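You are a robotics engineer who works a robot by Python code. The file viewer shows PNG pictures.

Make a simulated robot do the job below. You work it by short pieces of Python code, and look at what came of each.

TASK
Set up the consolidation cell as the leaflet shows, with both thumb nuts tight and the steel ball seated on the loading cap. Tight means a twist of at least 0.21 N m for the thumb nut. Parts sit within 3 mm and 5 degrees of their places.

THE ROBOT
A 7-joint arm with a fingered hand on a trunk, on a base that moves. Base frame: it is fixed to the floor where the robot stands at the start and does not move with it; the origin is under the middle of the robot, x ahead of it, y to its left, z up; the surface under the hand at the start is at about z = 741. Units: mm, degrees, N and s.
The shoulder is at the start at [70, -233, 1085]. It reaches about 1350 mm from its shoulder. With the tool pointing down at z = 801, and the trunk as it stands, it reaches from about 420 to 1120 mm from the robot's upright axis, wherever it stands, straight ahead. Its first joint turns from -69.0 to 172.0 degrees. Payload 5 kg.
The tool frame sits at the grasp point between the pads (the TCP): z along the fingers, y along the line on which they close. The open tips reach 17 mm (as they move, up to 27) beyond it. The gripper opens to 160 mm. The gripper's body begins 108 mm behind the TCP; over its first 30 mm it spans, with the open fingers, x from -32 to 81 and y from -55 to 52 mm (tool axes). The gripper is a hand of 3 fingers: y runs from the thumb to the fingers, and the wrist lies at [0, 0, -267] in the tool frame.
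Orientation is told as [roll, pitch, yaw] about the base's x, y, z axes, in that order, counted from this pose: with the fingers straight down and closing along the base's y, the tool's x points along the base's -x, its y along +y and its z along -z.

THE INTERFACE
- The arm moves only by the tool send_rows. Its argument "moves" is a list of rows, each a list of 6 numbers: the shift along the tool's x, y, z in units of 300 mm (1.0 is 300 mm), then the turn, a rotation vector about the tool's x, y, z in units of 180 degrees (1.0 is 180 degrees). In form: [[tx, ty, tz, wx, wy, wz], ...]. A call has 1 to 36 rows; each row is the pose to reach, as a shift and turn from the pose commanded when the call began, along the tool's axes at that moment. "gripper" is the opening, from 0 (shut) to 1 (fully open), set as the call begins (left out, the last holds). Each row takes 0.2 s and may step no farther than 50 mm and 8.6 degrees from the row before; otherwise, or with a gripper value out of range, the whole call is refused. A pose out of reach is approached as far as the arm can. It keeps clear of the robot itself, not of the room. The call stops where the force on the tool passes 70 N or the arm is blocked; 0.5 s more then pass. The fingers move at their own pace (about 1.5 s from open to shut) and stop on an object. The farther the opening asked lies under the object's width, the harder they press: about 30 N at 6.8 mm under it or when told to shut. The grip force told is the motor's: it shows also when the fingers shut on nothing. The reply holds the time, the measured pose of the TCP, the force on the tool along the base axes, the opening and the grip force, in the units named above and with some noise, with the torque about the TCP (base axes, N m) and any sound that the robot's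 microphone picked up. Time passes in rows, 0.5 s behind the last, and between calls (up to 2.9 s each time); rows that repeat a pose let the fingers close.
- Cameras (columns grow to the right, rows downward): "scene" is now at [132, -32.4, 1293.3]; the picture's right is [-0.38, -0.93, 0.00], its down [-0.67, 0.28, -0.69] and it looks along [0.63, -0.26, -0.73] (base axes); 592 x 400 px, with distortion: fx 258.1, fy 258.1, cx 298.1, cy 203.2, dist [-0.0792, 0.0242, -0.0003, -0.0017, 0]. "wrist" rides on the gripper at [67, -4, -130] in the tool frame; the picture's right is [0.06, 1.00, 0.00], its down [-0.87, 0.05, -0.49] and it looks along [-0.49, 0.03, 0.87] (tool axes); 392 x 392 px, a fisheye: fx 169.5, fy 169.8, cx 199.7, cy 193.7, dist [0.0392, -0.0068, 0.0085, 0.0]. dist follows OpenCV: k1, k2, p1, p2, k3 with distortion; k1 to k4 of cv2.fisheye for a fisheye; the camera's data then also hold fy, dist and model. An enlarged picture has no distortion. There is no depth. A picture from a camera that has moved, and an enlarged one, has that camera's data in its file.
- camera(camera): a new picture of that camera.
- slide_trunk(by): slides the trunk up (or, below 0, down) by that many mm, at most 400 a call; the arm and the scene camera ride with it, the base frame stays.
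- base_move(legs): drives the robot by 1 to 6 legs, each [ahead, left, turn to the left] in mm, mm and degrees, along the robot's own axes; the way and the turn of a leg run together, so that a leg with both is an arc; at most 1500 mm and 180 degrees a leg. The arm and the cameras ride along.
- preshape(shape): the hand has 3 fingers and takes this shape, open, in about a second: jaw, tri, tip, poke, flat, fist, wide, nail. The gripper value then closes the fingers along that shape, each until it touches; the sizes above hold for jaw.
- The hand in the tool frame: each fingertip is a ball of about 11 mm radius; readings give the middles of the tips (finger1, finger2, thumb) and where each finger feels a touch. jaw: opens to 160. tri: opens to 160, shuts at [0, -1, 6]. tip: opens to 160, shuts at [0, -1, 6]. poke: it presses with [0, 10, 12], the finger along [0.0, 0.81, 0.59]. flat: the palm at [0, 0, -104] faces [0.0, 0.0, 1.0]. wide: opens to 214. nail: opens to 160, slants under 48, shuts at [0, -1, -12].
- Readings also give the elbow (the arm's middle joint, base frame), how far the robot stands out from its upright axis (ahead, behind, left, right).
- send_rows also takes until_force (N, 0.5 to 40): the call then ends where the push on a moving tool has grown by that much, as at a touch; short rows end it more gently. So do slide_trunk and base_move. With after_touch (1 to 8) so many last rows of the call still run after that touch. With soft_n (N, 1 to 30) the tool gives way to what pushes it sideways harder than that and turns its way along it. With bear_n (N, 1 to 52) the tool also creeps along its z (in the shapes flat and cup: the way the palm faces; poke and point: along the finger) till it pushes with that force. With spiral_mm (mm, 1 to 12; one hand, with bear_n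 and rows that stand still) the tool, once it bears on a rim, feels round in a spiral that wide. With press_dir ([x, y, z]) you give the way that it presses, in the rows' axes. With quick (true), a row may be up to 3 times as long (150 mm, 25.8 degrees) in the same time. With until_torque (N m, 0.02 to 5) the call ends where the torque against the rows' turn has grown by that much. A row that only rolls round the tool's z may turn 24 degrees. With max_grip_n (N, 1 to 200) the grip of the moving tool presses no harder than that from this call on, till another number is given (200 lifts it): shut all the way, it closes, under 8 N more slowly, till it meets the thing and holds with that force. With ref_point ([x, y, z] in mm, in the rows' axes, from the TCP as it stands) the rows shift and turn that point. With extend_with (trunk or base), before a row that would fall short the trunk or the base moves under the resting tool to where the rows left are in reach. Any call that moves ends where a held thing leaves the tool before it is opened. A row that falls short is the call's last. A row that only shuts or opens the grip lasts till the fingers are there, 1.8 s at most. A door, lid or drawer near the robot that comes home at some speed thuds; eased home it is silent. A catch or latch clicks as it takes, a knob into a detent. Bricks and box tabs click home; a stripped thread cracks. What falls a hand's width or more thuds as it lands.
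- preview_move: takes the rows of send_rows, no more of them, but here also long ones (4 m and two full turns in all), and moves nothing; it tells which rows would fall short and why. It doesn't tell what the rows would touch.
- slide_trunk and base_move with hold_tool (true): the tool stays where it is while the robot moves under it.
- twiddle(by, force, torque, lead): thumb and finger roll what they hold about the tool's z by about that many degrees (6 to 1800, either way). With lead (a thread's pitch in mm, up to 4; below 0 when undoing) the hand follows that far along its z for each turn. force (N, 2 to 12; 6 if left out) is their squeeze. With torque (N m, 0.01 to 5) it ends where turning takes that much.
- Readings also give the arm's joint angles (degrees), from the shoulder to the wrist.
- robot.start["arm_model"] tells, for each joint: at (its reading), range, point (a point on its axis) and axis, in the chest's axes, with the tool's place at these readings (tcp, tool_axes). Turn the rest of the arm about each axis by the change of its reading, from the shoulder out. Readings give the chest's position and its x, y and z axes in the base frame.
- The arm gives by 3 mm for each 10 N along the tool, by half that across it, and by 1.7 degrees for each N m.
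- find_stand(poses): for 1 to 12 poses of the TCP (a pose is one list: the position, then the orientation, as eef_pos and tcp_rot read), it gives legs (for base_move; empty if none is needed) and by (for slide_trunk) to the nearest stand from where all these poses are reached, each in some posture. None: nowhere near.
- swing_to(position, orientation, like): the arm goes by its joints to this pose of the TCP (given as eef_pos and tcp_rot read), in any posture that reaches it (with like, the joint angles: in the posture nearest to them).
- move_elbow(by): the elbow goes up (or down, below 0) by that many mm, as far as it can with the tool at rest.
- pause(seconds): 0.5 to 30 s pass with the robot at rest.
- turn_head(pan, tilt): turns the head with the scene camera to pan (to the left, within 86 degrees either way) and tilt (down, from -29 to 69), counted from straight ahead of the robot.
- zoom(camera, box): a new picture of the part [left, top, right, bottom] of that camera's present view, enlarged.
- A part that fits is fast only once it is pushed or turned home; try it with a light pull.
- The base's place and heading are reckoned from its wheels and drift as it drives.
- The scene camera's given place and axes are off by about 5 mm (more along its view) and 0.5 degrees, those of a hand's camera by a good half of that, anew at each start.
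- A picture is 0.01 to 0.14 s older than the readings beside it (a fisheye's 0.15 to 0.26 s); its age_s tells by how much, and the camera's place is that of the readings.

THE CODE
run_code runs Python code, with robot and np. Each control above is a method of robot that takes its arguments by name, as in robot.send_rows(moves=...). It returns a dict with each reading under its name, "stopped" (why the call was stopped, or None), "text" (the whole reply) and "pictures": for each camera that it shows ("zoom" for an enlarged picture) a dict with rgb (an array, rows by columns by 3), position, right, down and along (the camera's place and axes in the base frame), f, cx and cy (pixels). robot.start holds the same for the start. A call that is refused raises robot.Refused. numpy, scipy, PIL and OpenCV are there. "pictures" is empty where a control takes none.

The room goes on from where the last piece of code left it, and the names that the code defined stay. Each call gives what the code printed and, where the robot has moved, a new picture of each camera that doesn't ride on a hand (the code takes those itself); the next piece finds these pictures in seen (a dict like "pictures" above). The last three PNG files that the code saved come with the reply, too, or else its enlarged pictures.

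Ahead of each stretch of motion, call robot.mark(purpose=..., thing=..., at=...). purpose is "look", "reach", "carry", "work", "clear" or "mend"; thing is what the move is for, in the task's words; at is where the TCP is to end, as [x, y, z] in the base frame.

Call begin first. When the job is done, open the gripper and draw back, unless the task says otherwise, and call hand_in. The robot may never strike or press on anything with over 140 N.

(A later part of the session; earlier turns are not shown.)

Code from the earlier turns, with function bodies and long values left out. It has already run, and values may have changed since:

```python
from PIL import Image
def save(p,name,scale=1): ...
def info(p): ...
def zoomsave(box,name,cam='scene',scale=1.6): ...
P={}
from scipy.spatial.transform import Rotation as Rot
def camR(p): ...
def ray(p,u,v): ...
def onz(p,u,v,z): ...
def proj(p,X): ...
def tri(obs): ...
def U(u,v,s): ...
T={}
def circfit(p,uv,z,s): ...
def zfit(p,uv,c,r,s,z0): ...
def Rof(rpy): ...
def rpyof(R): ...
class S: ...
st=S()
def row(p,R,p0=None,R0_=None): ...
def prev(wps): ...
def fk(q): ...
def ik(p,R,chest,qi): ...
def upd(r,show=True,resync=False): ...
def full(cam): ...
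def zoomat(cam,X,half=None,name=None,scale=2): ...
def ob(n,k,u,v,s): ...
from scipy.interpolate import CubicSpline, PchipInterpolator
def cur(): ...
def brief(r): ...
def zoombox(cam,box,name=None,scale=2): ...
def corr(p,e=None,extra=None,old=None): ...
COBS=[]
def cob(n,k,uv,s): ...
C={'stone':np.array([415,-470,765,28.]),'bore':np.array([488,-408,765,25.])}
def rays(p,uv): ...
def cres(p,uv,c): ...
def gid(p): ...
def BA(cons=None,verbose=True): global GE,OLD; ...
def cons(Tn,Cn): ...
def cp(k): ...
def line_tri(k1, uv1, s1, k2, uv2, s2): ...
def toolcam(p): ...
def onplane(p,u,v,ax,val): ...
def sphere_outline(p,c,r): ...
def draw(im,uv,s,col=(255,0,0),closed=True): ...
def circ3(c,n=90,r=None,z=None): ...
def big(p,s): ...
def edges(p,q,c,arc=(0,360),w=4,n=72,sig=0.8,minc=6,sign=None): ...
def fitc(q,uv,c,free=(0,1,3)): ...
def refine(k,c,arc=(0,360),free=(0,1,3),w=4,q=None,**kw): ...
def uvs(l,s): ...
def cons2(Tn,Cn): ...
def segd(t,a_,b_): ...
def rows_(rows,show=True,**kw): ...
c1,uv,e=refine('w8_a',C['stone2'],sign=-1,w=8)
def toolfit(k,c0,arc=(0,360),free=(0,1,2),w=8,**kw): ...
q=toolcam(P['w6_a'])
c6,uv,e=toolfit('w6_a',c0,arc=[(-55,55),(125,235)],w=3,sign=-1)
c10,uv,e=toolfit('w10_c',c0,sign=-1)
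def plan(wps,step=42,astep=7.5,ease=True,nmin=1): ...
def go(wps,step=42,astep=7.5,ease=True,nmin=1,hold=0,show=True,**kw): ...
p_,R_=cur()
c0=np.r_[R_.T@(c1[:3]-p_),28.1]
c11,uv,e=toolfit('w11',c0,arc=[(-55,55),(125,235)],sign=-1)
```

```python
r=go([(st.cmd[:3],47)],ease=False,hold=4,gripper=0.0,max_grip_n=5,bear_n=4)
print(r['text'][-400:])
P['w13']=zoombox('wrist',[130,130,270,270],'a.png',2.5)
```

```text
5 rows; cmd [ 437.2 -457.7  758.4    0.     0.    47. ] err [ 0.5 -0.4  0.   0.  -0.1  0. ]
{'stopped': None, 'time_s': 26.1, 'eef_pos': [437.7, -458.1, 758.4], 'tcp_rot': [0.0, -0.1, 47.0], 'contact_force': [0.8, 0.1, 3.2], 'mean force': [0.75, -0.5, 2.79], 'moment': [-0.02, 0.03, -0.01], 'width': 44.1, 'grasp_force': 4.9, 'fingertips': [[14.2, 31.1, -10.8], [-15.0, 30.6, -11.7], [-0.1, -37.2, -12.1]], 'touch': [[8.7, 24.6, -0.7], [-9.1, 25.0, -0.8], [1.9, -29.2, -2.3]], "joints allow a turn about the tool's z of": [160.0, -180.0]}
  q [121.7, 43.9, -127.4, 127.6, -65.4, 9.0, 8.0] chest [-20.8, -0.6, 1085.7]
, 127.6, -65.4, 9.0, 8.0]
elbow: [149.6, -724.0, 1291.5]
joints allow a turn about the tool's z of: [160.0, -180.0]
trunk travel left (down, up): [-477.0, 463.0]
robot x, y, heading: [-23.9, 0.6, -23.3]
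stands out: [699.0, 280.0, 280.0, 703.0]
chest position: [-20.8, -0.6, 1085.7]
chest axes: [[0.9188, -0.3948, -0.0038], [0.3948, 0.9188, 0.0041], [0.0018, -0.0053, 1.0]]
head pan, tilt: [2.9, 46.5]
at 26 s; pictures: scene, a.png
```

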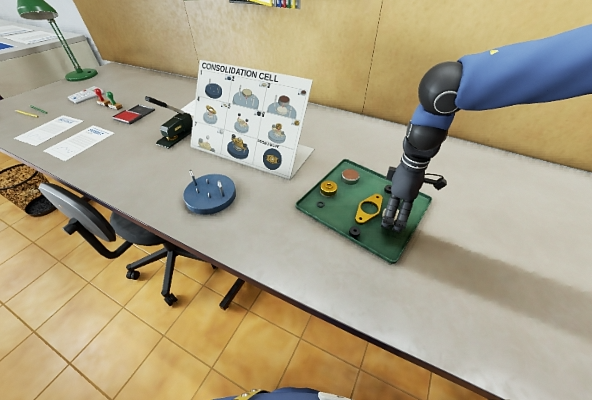

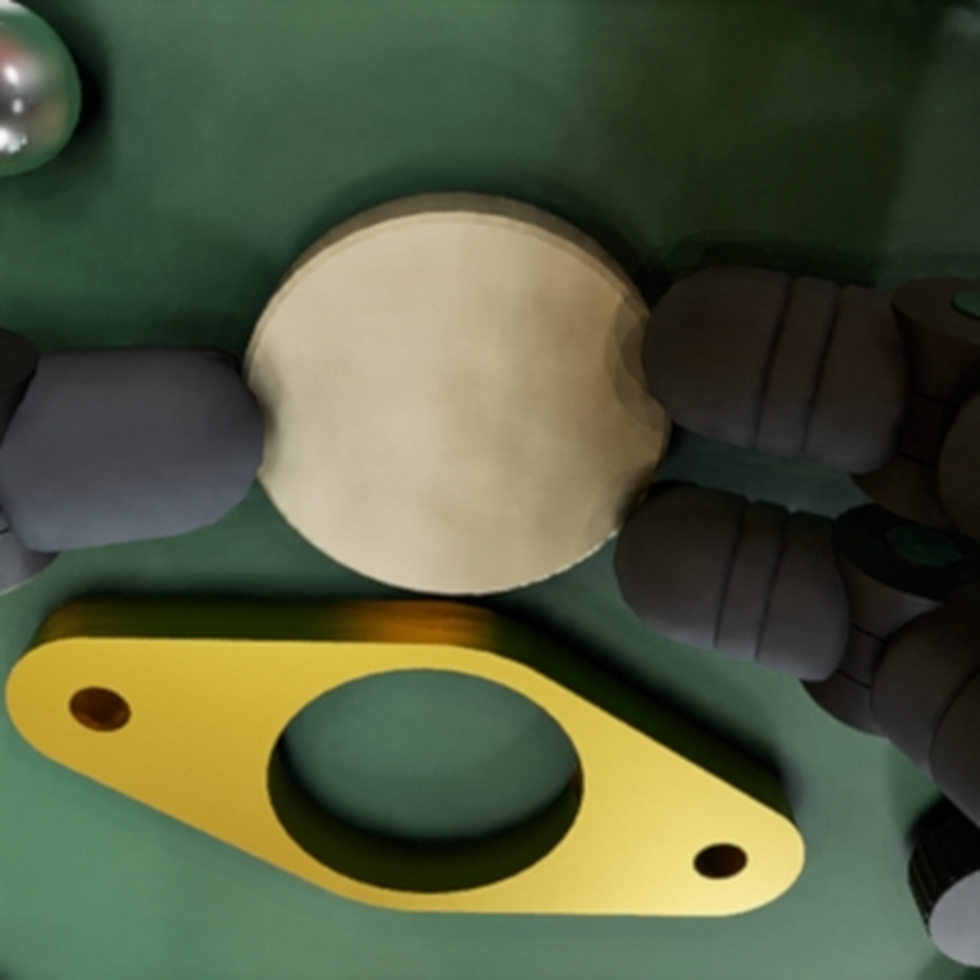

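```python
robot.mark(purpose='carry',thing='porous stone',at=[701,2,785])
r=go([(st.cmd[:3]+[0,0,26],47)],step=8)
P['w14']=zoombox('wrist',[130,130,270,270],'a.png',2.5)
P['s14']=zoombox('scene',[350,170,440,235],'b.png',2)
```

```text
5 rows; cmd [ 437.2 -457.7  784.4    0.     0.    47. ] err [ 0.7  0.1 -0.9  0.  -0.1  0. ]
{'stopped': None, 'time_s': 27.6, 'eef_pos': [437.9, -457.6, 783.5], 'tcp_rot': [0.0, -0.1, 47.0], 'contact_force': [-0.5, 0.1, -1.7], 'moment': [0.02, 0.03, 0.0], 'width': 44.1, 'grasp_force': 4.8, 'fingertips': [[14.2, 31.1, -10.8], [-15.0, 30.6, -11.7], [-0.1, -37.2, -12.1]], 'touch': [[7.8, 24.4, -1.7], [-9.0, 24.1, -0.9], [1.7, -28.4, -2.0]], "joints allow a turn about the tool's z of": [160.0, -180.0]}
  q [123.6, 44.3, -126.2, 127.8, -66.9, 11.4, 8.1] chest [-20.6, -0.8, 1085.6]
at 28 s; pictures: scene, a.png, b.png
```

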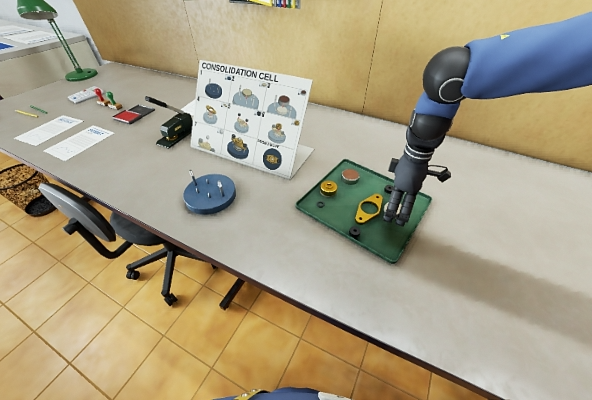

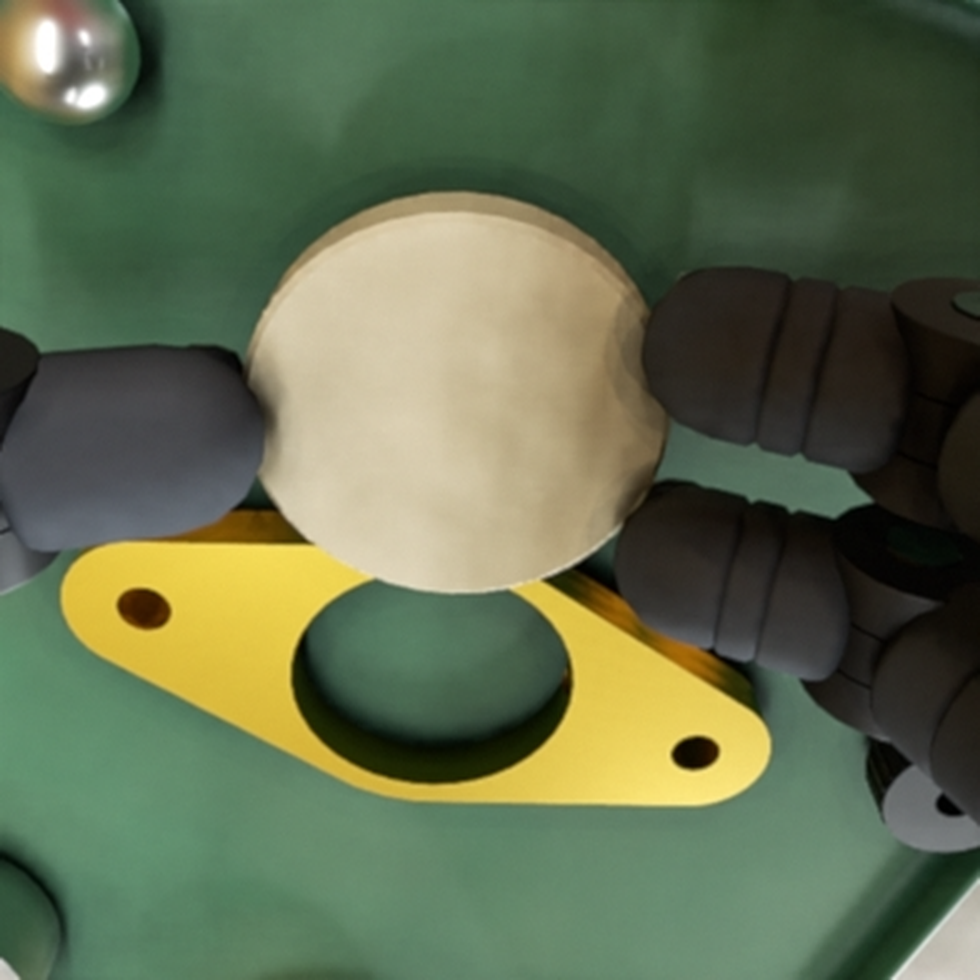

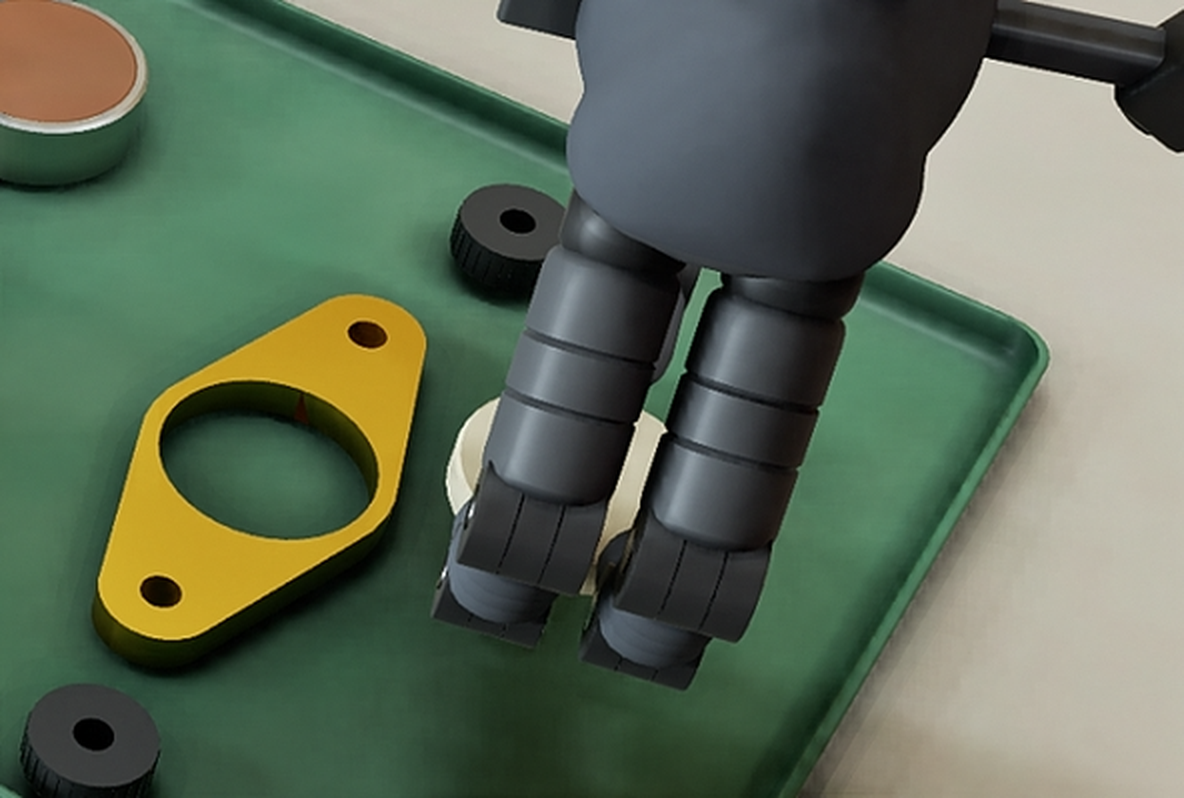

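```python
cellc=(T['A']+T['B'])/2; dA=T['A']-T['B']; cyaw=np.degrees(np.arctan2(dA[1],dA[0])); print(cellc,cyaw)
r=go([([470,-385,830],46),([560,-190,862],44),([680,-25,866],cyaw),([cellc[0],cellc[1]+1,848],cyaw)],step=36,hold=1)
P['w15']=zoombox('wrist',[120,80,290,250],'a.png',2.5)
P['s15']=zoomat('scene',[700,5,805],half=45,name='b.png')
```

```text
[701.02   2.45 835.49] 42.73794595590063
18 rows; cmd [701.02   3.45 848.     0.     0.    42.74] err [ 3.28 -0.55 -0.7   0.1   0.1  -0.24]
{'stopped': None, 'time_s': 31.8, 'eef_pos': [704.3, 2.9, 847.3], 'tcp_rot': [0.1, 0.1, 42.5], 'contact_force': [0.8, -0.8, -0.3], 'moment': [0.03, 0.0, -0.02], 'width': 44.1, 'grasp_force': 4.6, 'fingertips': [[14.2, 31.1, -10.8], [-15.0, 30.6, -11.7], [-0.1, -37.2, -12.1]], 'touch': [[9.2, 24.9, -0.8], [-8.8, 24.6, -0.8], [2.1, -29.2, -0.6]], "joints allow a turn about the tool's z of": [140.0, -150.0]}
  q [118.3, -8.0, -110.5, 89.4, -65.6, 28.1, 32.8] chest [-19.0, 2.9, 1087.0]
at 32 s; pictures: scene, a.png, b.png
```

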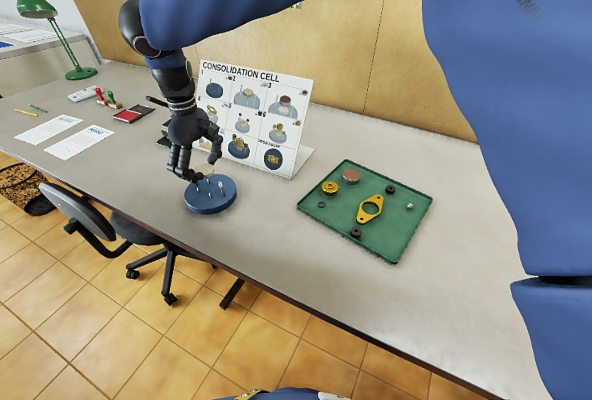

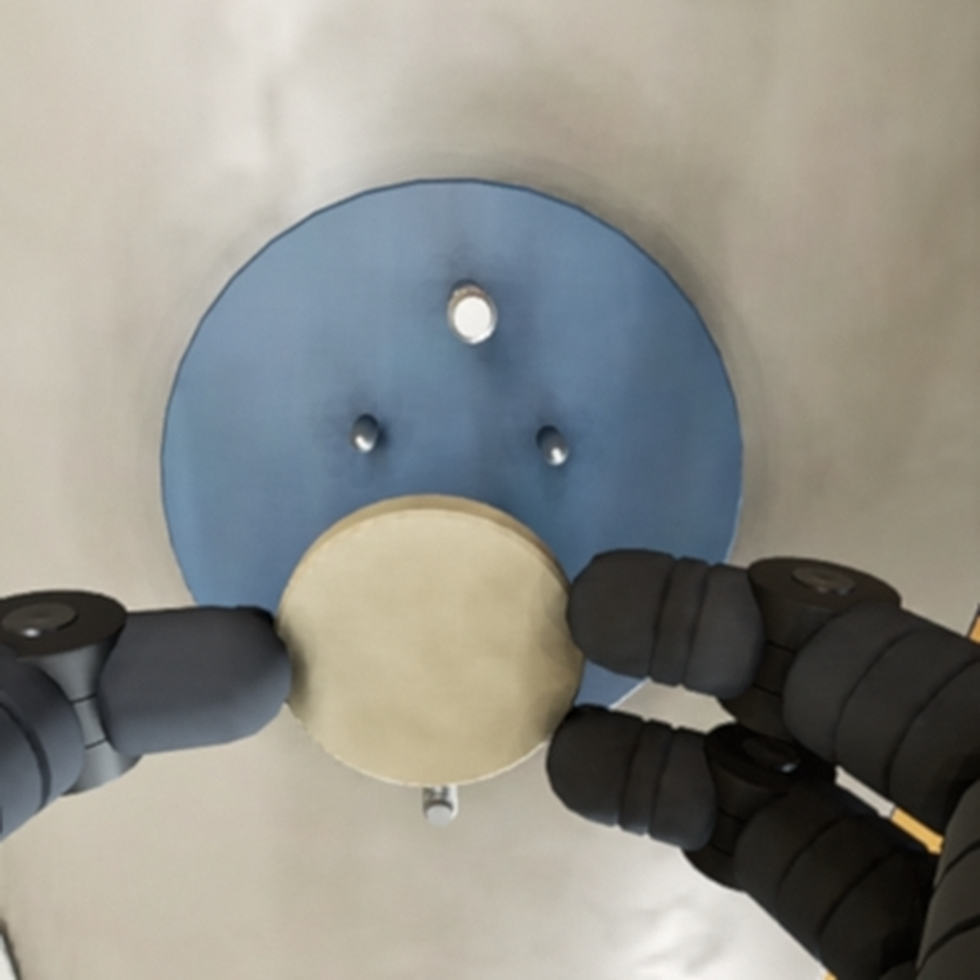

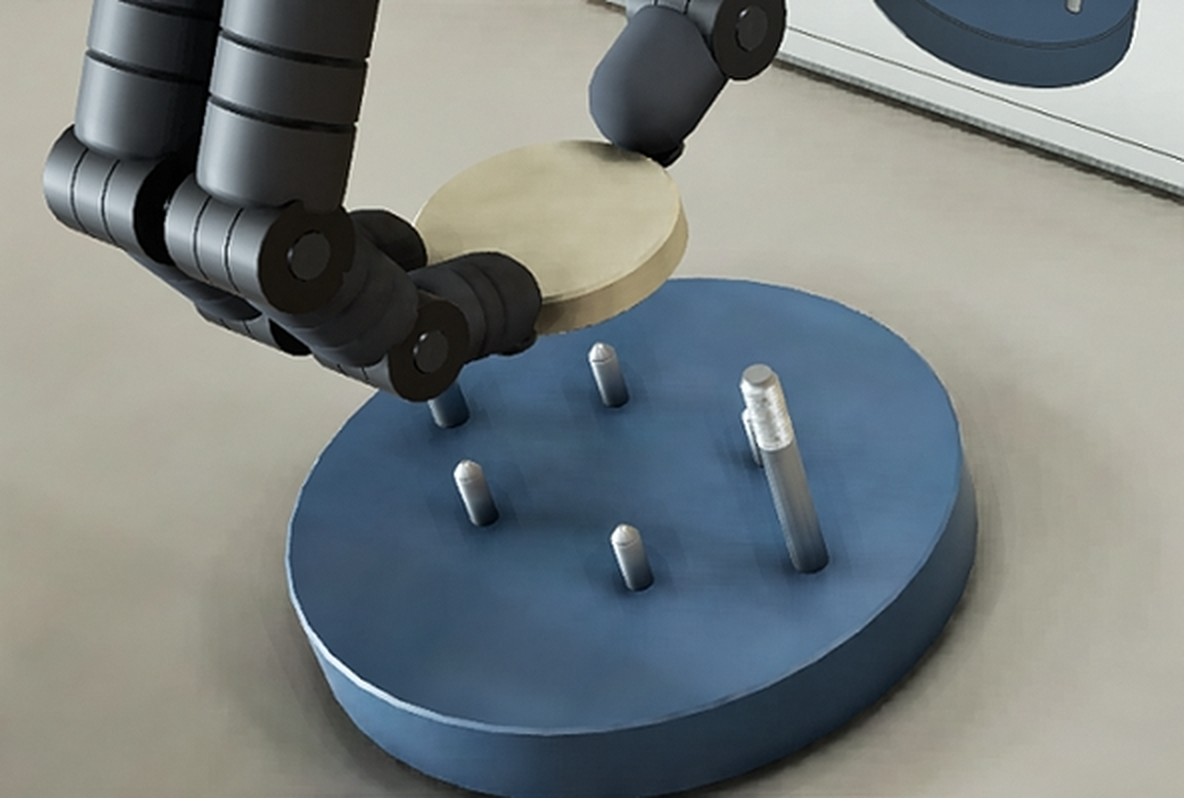

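```python
ob('B','w15',472,315,2.5); ob('A','w15',438,812,2.5); ob('B','s15',757,374,2)
ob('p1b','s15',614,397,2); ob('p2b','s15',484,515,2); ob('p3b','s15',638,580,2); ob('Bb','s15',811,560,2)
C['base']=np.array([cellc[0],cellc[1],778.5,75.])
for k,arc in [('w15',(115,330)),('w1_cell',(0,360)),('s_cell',(-70,30)),('s15',(-70,20))]:
    c_,uv,e=refine(k,C['base'],arc=arc,w=7,free=(0,1,3) if k[0]=='w' else (3,)); print(k,c_,len(uv),e.std())
    if k[0]=='w': COBS.append(('base',k,uv))
# stone in hand
p_,R_=cur()
q=corr(P['w15']); c0,_=fitc(q,uvs([(300,572),(430,507),(560,575),(430,786),(320,742),(530,755)],2.5),[*p_[:2],p_[2]+6,28.1],(0,1,2))
cw,uv,e=refine('w15',c0,arc=[(cyaw-55,cyaw+55),(cyaw+125,cyaw+235)],free=(0,1,2),w=2.5); print(cw,len(uv),e.std()); COBS.append(('held','w15',uv))
q=corr(P['s15']); c0,_=fitc(q,uvs([(425,205),(480,162),(550,142),(680,195),(660,245),(600,287)],2),cw,(0,1,2))
cs_,uv,e=refine('s15',c0,arc=[(5,85)],free=(0,),w=3,sign=None); print(cs_,len(uv),e.std())
COBS.append(('held','s15',np.vstack([uv,uvs([(680,200),(662,244),(600,287),(560,299)],2)]))); C['held']=cw
def cons3(Tn,Cn): return cons2(Tn,Cn)+[(Cn['stone2'][2]-762.2)/.8,(Cn['held'][3]-Cn['stone2'][3])/.15,*(((Tn['A']+Tn['B'])/2-Cn['base'][:3])[:2]/.2),(Cn['base'][2]-Tn['Ab'][2]+.7)/.5]
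BA(cons3)
print('held in tool',R_.T@(C['held'][:3]-p_))
im=big(P['w15'],2.5); q=cp('w15')
for n in('base','held'): draw(im,proj(q,circ3(C[n])),2.5)
cellc=(T['A']+T['B'])/2; dA=T['A']-T['B']; cyaw=np.degrees(np.arctan2(dA[1],dA[0])); print(cellc,cyaw)
for k in range(4):
    an=np.radians(cyaw+45+90*k)
    for z_ in (0,13): draw(im,proj(q,circ3([cellc[0]+31.9*np.cos(an),cellc[1]+31.9*np.sin(an),T['Ab'][2]+z_,3])),2.5)
Image.fromarray(im).save('a.png')
print([np.linalg.norm(T[k][:2]-cellc[:2]) for k in('p1b','p2b','p3b')], [np.degrees(np.arctan2(*(T[k][:2]-cellc[:2])[::-1]))-cyaw for k in('p1b','p2b','p3b')])
```

```text
w15 [700.87   3.37 778.5   75.76] 32 0.3562385019041959
w1_cell [701.46   2.6  778.5   75.24] 48 0.551073112667354
s_cell [701.02   2.45 778.5   75.11] 20 0.44831144210386764
s15 [701.02   2.45 778.5   74.96] 13 0.4262384298363177
[705.42   1.86 854.62  28.1 ] 31 0.45095420795679564
[716.81   1.82 845.73  28.1 ] 14 0.19952903227963675
   cap w2_b [-0.52  1.11]
cost 41.97679824503583 scene [ 4.13  1.39 -5.27  0.13  0.19 -0.06] [1.5  1.75 1.06 0.14 0.1  0.07] 
wrist [ 0.26 -1.31  5.63 -0.05  0.3  -0.07] [0.68 0.85 0.85 0.1  0.08 0.07] old [0.16 0.16 0.25]
A [738.66  37.37 833.25] [0.59 0.65 1.  ]
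B [662.24 -33.17 833.25] [0.55 0.62 0.99]
Ab [738.9   37.67 777.69] [0.64 0.69 1.05]
Bb [662.38 -32.91 777.61] [0.59 0.65 1.05]
p1b [732.74   1.29 777.64] [0.7  0.68 1.07]
p2b [702.28  34.08 777.7 ] [0.68 0.69 1.07]
p3b [669.26   3.9  777.64] [0.66 0.68 1.06]
h1 [ 512.61 -456.27  763.81] [0.65 0.65 0.84]
h2 [ 458.3  -367.63  763.98] [0.65 0.67 0.83]
n1 [ 529.89 -509.53  768.97] [0.71 0.82 0.89]
n2 [ 424.85 -330.93  769.05] [0.65 0.71 0.85]
ball [ 450.74 -523.94  762.98] [0.71 0.65 0.87]
cap [ 592.7  -334.51  781.79] [0.69 0.64 0.96]
wash [ 552.64 -290.52  756.88] [0.66 0.64 0.94]
stone [ 413.69 -474.92  762.38   28.13] [0.67 0.69 0.8  0.07]
bore [ 485.39 -411.92  763.87   25.33] [0.64 0.65 0.83 0.07]
stone2 [ 439.46 -460.11  762.44   28.06] [0.66 0.68 0.79 0.09]
base [700.52   2.17 777.13  74.82] [0.57 0.63 1.13 0.2 ]
held [705.46   0.97 851.42  27.9 ] [0.67 0.68 1.07 0.12]
held in tool [ 0.46 -2.2  -4.12]
[700.45   2.1  833.25] 42.708023666518805
[np.float64(32.30410540230221), np.float64(32.032014246284206), np.float64(31.24488764347667)] [np.float64(-44.15727096642756), np.float64(44.01744263057633), np.float64(133.9948764800361)]
at 32 s; pictures: a.png
```

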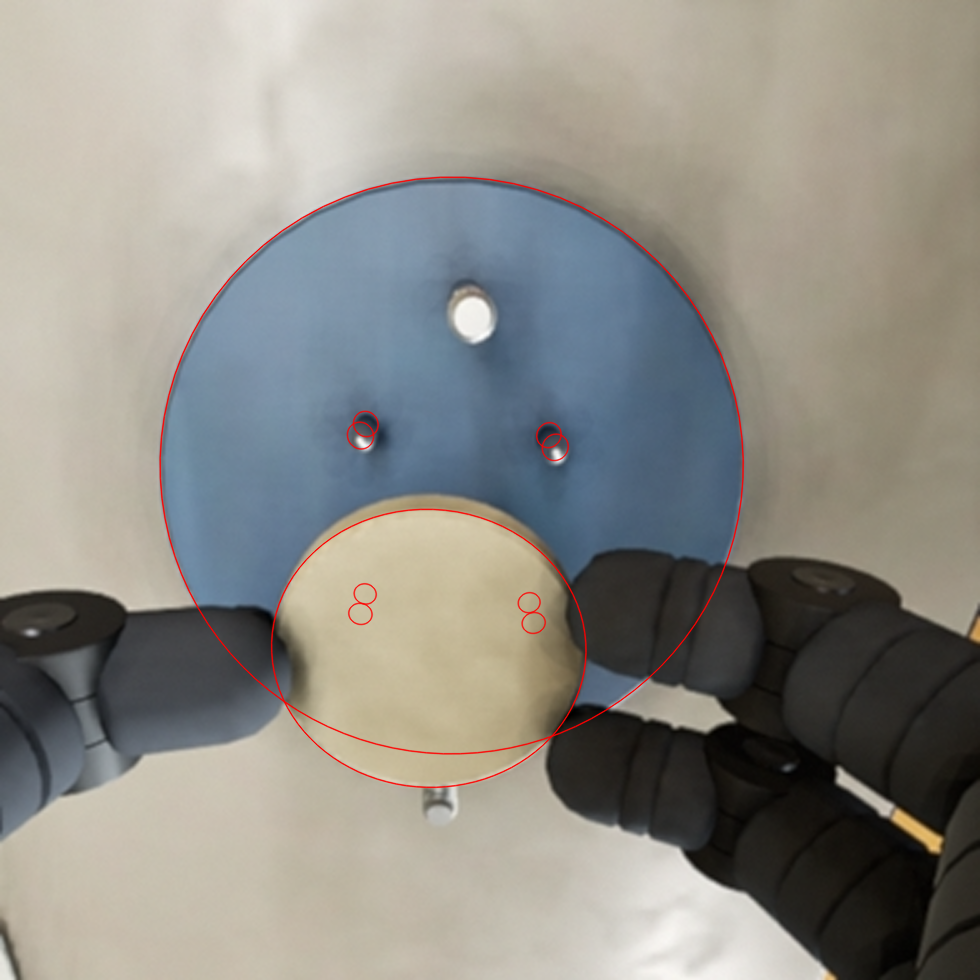

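```python
held=R_.T@(C['held'][:3]-p_)
d=cellc[:2]-C['held'][:2]
tgt=np.r_[st.cmd[:2]+d,804]
r=go([(np.r_[tgt[:2],830],cyaw+.1),(tgt,cyaw+.1)],step=14,hold=1)
P['w16']=zoombox('wrist',[120,100,290,270],'a.png',2.5)
P['s16']=zoomat('scene',[700,5,795],half=42,name='b.png')
def cellfit(k,arc=(115,330),studs=None):
    """cell centre as this wrist picture alone sees it"""
    q=corr(P[k]); c_,uv,e=refine(k,C['base'],arc=arc,w=6,free=(0,1)); return c_,uv,e
p_,R_=cur(); print('stone at',p_+R_@held,'cell',cellc)
c_,uv,e=cellfit('w16'); print(c_,len(uv),e.std())
im=big(P['w16'],2.5); q=corr(P['w16'])
draw(im,proj(q,circ3(c_)),2.5); draw(im,proj(q,circ3([*(p_+R_@held),28.05])),2.5)
def drawcell(im,q,cc,s,studs=True):
    for k in range(4):
        an=np.radians(cyaw+45+90*k)
        for z_ in (13,): draw(im,proj(q,circ3([cc[0]+31.9*np.cos(an),cc[1]+31.9*np.sin(an),T['Ab'][2]+z_,3])),s)
    for n in 'AB': draw(im,proj(q,circ3([*(T[n][:2]-cellc[:2]+cc[:2]),T[n][2],3.2])),s)
drawcell(im,q,cellc,2.5); Image.fromarray(im).save('a.png')
```

```text
6 rows; cmd [696.02   4.58 804.     0.     0.    42.81] err [ 1.58 -1.88  0.1   0.1   0.1  -0.31]
{'stopped': None, 'time_s': 33.1, 'eef_pos': [697.6, 2.7, 804.1], 'tcp_rot': [0.1, 0.1, 42.5], 'contact_force': [-0.8, -0.8, -0.4], 'moment': [0.0, -0.02, -0.03], 'width': 44.0, 'grasp_force': 4.8, 'fingertips': [[15.7, 31.2, -11.1], [-15.0, 30.6, -11.7], [-0.2, -36.1, -13.3]], 'touch': [[8.5, 24.2, -0.5], [-10.4, 25.1, 0.4], [1.9, -29.6, -2.3]], "joints allow a turn about the tool's z of": [140.0, -150.0]}
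  q [115.3, -8.2, -111.5, 90.7, -64.4, 24.5, 34.0] chest [-19.0, 2.9, 1087.0]
stone at [698.76   0.77 808.22] cell [700.45   2.1  833.25]
[699.07   3.09 777.13  74.82] 13 0.8633050756844932
at 33 s; pictures: scene, b.png, a.png
```

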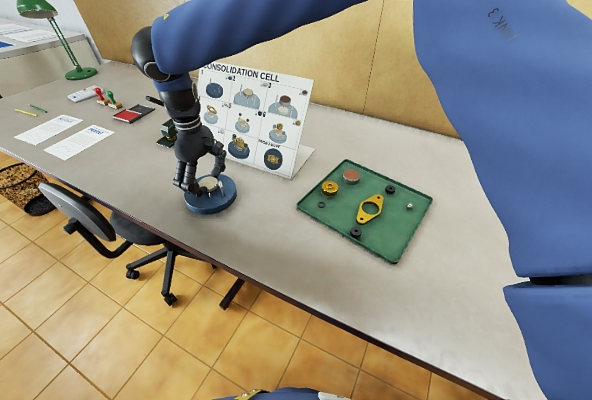

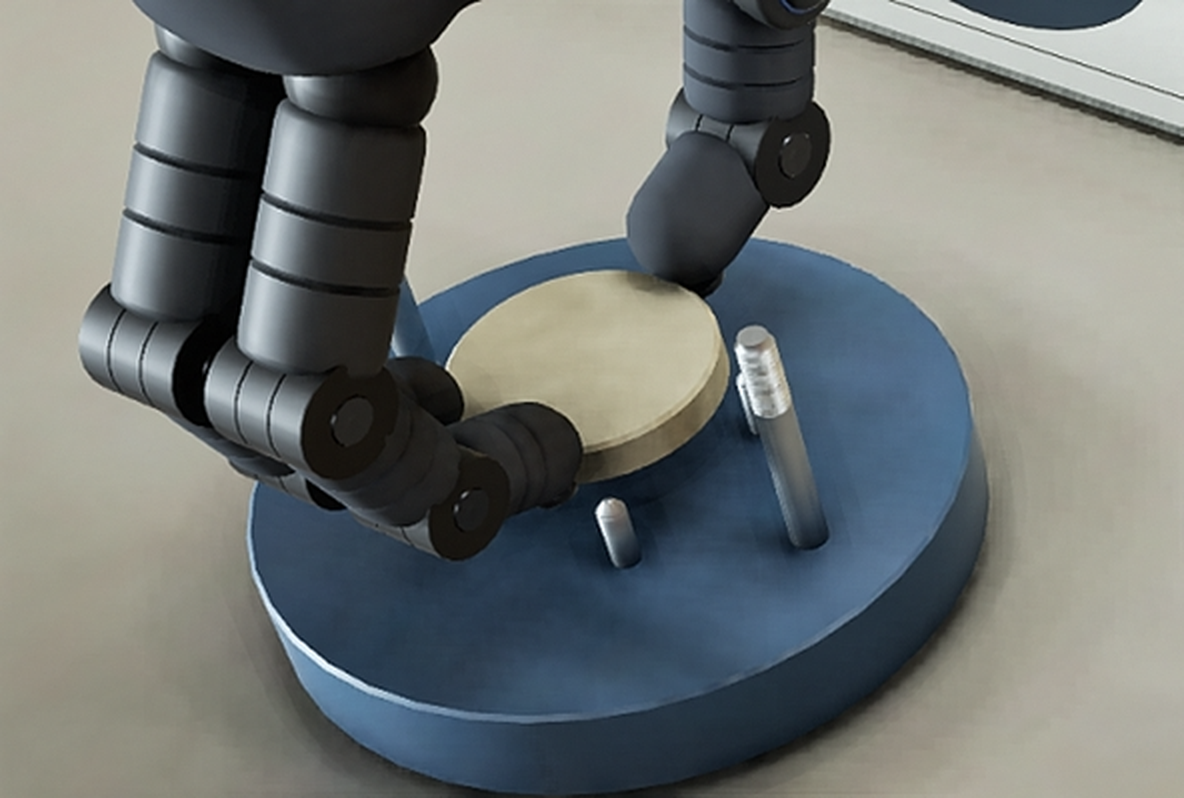

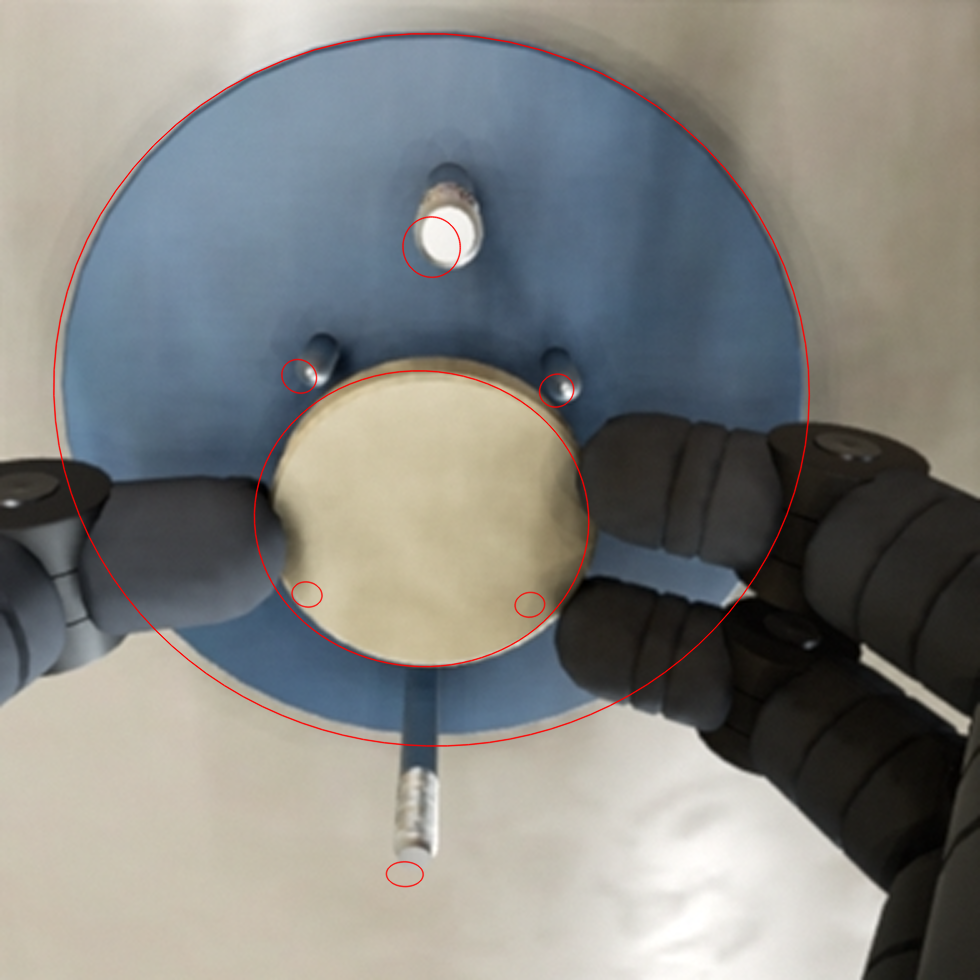

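```python
for k in ('w14','w15','w16'):
    p=P[k]; q=toolcam(p); print(k,p['f'],p['cx'],p['cy'],p['age_s'],q['position'],camR(q).ravel().round(4))
    c_,uv,e=toolfit(k,[0.5,-2.2,-4.1,28.05],arc=[(-55,55),(125,235)],w=5); print('   ',c_,len(uv),e.std())
print(GE[gid(P['w15'])])
P['w16f']=full('wrist'); P['w16f'].update(cam='wrist',tcp=P['w16']['tcp'],Rt=P['w16']['Rt'])
P['w16b']=zoombox('wrist',[120,80,290,250]); 
for k in('w16b',):
    c_,uv,e=toolfit(k,[0.5,-2.2,-4.1,28.05],arc=[(-55,55),(125,235)],w=5); print(k,c_,len(uv),e.std(),P[k]['f'],P[k]['cx'],P[k]['cy'])
im=np.hstack([big(P['w15'],2),big(P['w16b'],2)]); Image.fromarray(im).save('a.png')
```

```text
w14 421.7 194.8 176.5 0.227 [  65.34   -2.53 -124.37] [ 0.07  1.   -0.   -0.87  0.06 -0.49 -0.49  0.03  0.87]
    [-0.24 -2.03 -3.2  28.05] 41 0.22547879284047737
w15 307.2 181.2 270.3 0.239 [  65.86   -2.35 -124.75] [ 0.06  1.   -0.   -0.87  0.05 -0.49 -0.49  0.04  0.87]
    [ 0.24 -2.   -4.08 28.05] 31 0.5122133500364273
w16 324.8 181.4 219.3 0.238 [  65.84   -1.29 -124.64] [ 0.06  1.   -0.   -0.87  0.05 -0.49 -0.49  0.03  0.87]
    [ 0.19 -0.16 -3.59 28.05] 39 0.3371652374970009
[-0.04 -0.05  0.11  0.01 -0.   -0.01]
w16b [ 0.21 -0.16 -3.63 28.05] 39 0.4445219386323269 307.2 181.2 270.3
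at 33 s; pictures: a.png
```

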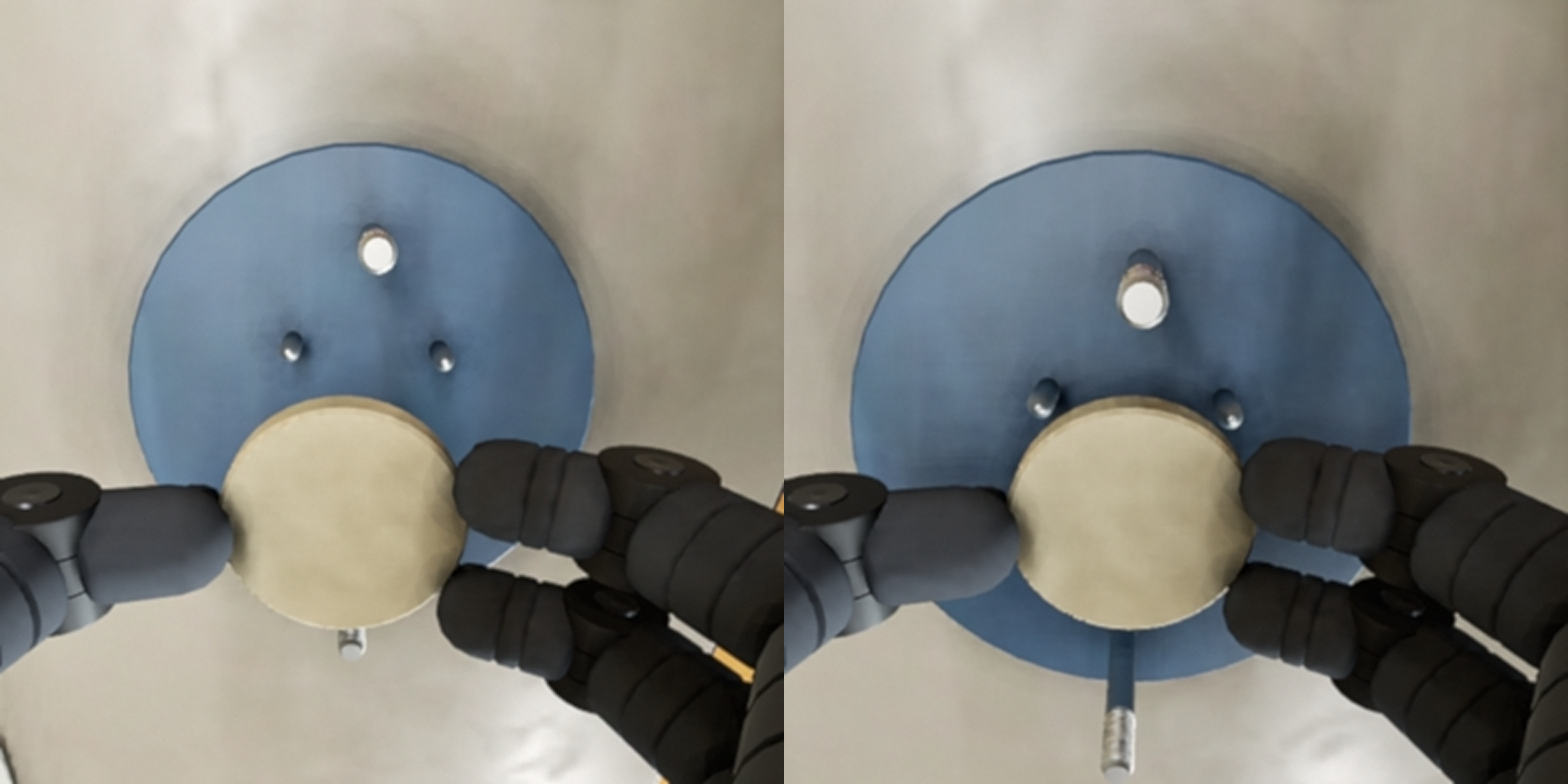

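```python
r=upd(robot.pause(seconds=0.5),show=False); brief(r)
# fixed mount of the wrist camera as its data give it -> less noisy TCP pose
ms=[(P[k]['Rt'].T@(np.array(P[k]['position'])-P[k]['tcp']),camR(P[k])@P[k]['Rt']) for k in P if P[k].get('cam')=='wrist' and 'Rt' in P[k]]
MP=np.mean([m[0] for m in ms],0); MR=Rot.from_matrix([m[1] for m in ms]).mean().as_matrix(); print(MP,np.std([m[0] for m in ms],0))
def tcp_from(p):
    Rt=Rot.from_matrix(camR(p).T@MR).as_matrix(); return np.array(p['position'])-Rt@MP,Rt
for k in P:
    if P[k].get('cam')=='wrist': P[k]['tcp'],P[k]['Rt']=tcp_from(P[k])
def zoombox(cam,box,name=None,scale=2):
    q=robot.zoom(camera=cam,box=box)['pictures']['zoom']; q['cam']=cam
    if cam=='wrist': q['tcp'],q['Rt']=tcp_from(q)
    if name: save(q,name,scale)
    return q
P['w17']=zoombox('wrist',[120,100,290,270]); print(P['w17']['tcp'],P['w16']['tcp'],P['w15']['tcp'])
P['w17a']=zoombox('wrist',[155,130,245,220],'b.png',2.5)
c_,uv,e=cellfit('w17'); print('base',c_,len(uv),e.std())
p_,R_=P['w17']['tcp'],P['w17']['Rt']
hs,uv,e=refine('w17',[*(p_+R_@[.2,-1,-3.8]),28.05],arc=[(cyaw-55,cyaw+55),(cyaw+125,cyaw+235)],free=(0,1,2),w=3); print('stone',hs,len(uv),e.std(),R_.T@(hs[:3]-p_))
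im=big(P['w17'],2.5); q=corr(P['w17'])
draw(im,proj(q,circ3(C['base'])),2.5); draw(im,proj(q,circ3(hs)),2.5); drawcell(im,q,cellc,2.5); Image.fromarray(im).save('a.png')
```

```text
{'stopped': None, 'time_s': 33.6, 'eef_pos': [697.7, 2.6, 804.3], 'tcp_rot': [0.1, 0.1, 42.5], 'contact_force': [0.4, -0.1, -0.5], 'mean force': [0.03, 0.07, -0.67], 'moment': [-0.03, 0.0, -0.01], 'width': 44.0, 'grasp_force': 5.0, 'fingertips': [[15.7, 31.2, -11.1], [-15.0, 30.6, -11.7], [-0.2, -36.1, -13.3]], 'touch': [[9.1, 25.1, -0.3], [-9.6, 25.5, -0.6], [1.9, -29.2, -2.1]]}
  q [115.3, -8.1, -111.5, 90.7, -64.4, 24.5, 34.0] chest [-19.0, 2.9, 1087.0]
[  67.39   -2.81 -129.85] [0.51 0.91 0.9 ]
[697.01   3.37 804.67] [696.85   3.44 804.44] [704.24   2.93 847.77]
base [699.83   2.81 777.13  74.82] 33 0.3642422891420727
stone [697.75   2.38 807.89  28.05] 40 0.24812407564019473 [ 0.12 -1.23 -3.22]
at 34 s; pictures: scene, b.png, a.png
```

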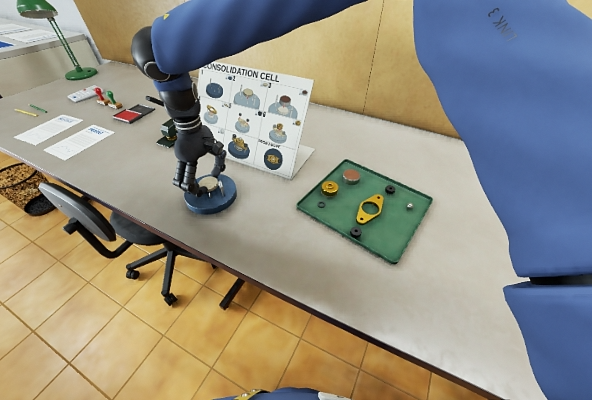

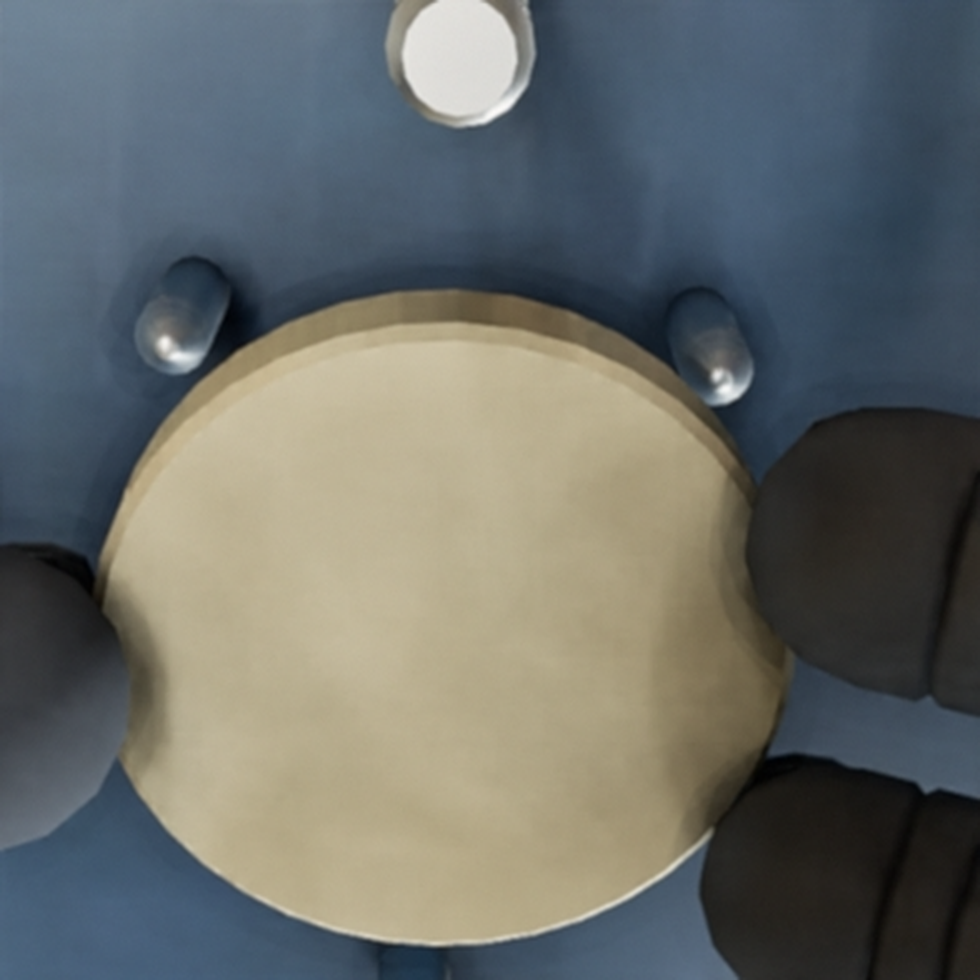

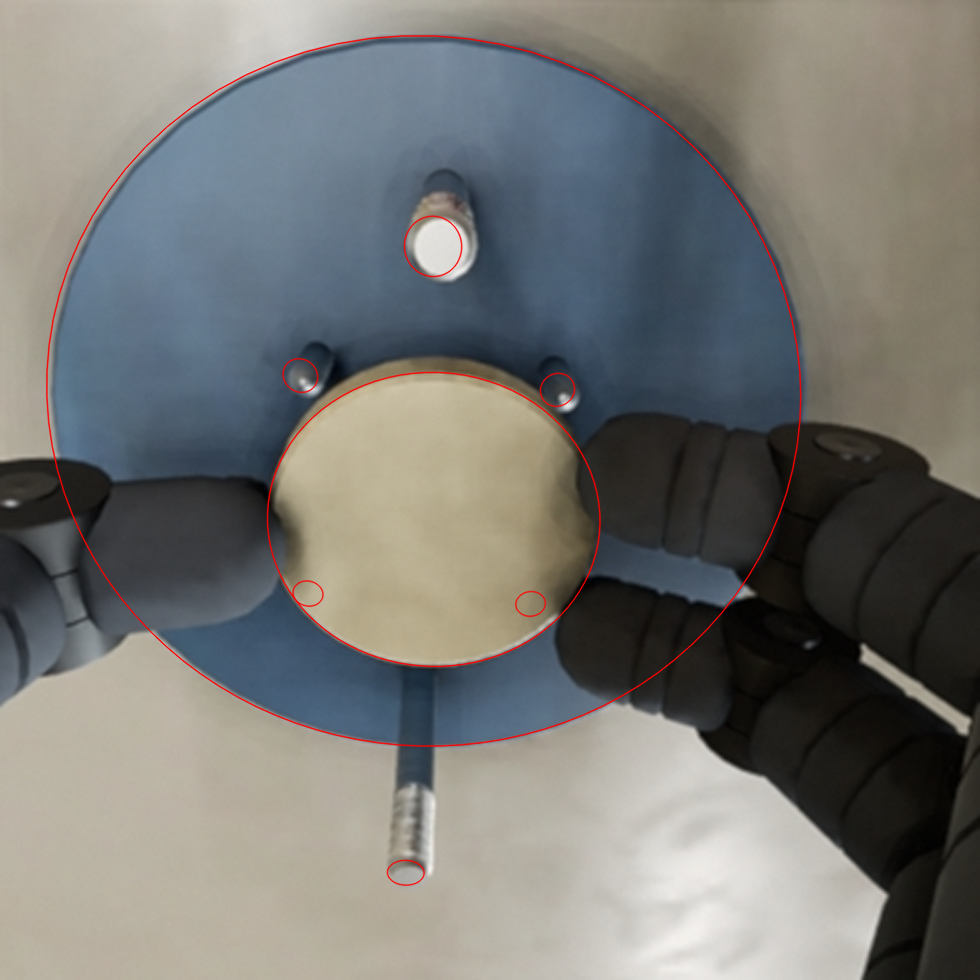

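```python
t=st.cmd[:2]+[2.3,0.6]
r=go([(np.r_[t,800],cyaw+.1),(np.r_[t,779],cyaw+.1)],step=2.5,ease=False,until_force=2.5)
P['w18']=zoombox('wrist',[120,120,290,290],'a.png',2.5)
P['s18']=zoomat('scene',[700,5,790],half=42,name='b.png')
```

```text
11 rows; cmd [698.32   5.18 782.3    0.     0.    42.81] err [ 1.28 -1.98  0.    0.1   0.1  -0.31]
{'stopped': "stopped in row 11: the force on the tool changed by as much as was asked; the commanded pose now lies on the row's line, as far along as the tool got", 'time_s': 36.3, 'eef_pos': [699.6, 3.2, 782.3], 'tcp_rot': [0.1, 0.1, 42.5], 'contact_force': [0.6, -0.2, -0.9], 'moment': [-0.01, -0.01, -0.02], 'width': 44.0, 'grasp_force': 5.0, 'fingertips': [[15.7, 31.2, -11.1], [-15.0, 30.6, -11.7], [0.0, -36.8, -11.8]], 'touch': [[14.3, 24.4, -2.9], [-10.5, 25.4, -1.8], [0.6, -28.9, -0.7]], "joints allow a turn about the tool's z of": [140.0, -150.0], 'stopped in row 11': "the force on the tool changed by as much as was asked; the commanded pose now lies on the row's line, as far along as the tool got"}
  q [114.3, -8.7, -112.8, 90.4, -63.3, 23.7, 34.3] chest [-17.3, 1.7, 1085.3]
at 36 s; pictures: scene, a.png, b.png
```

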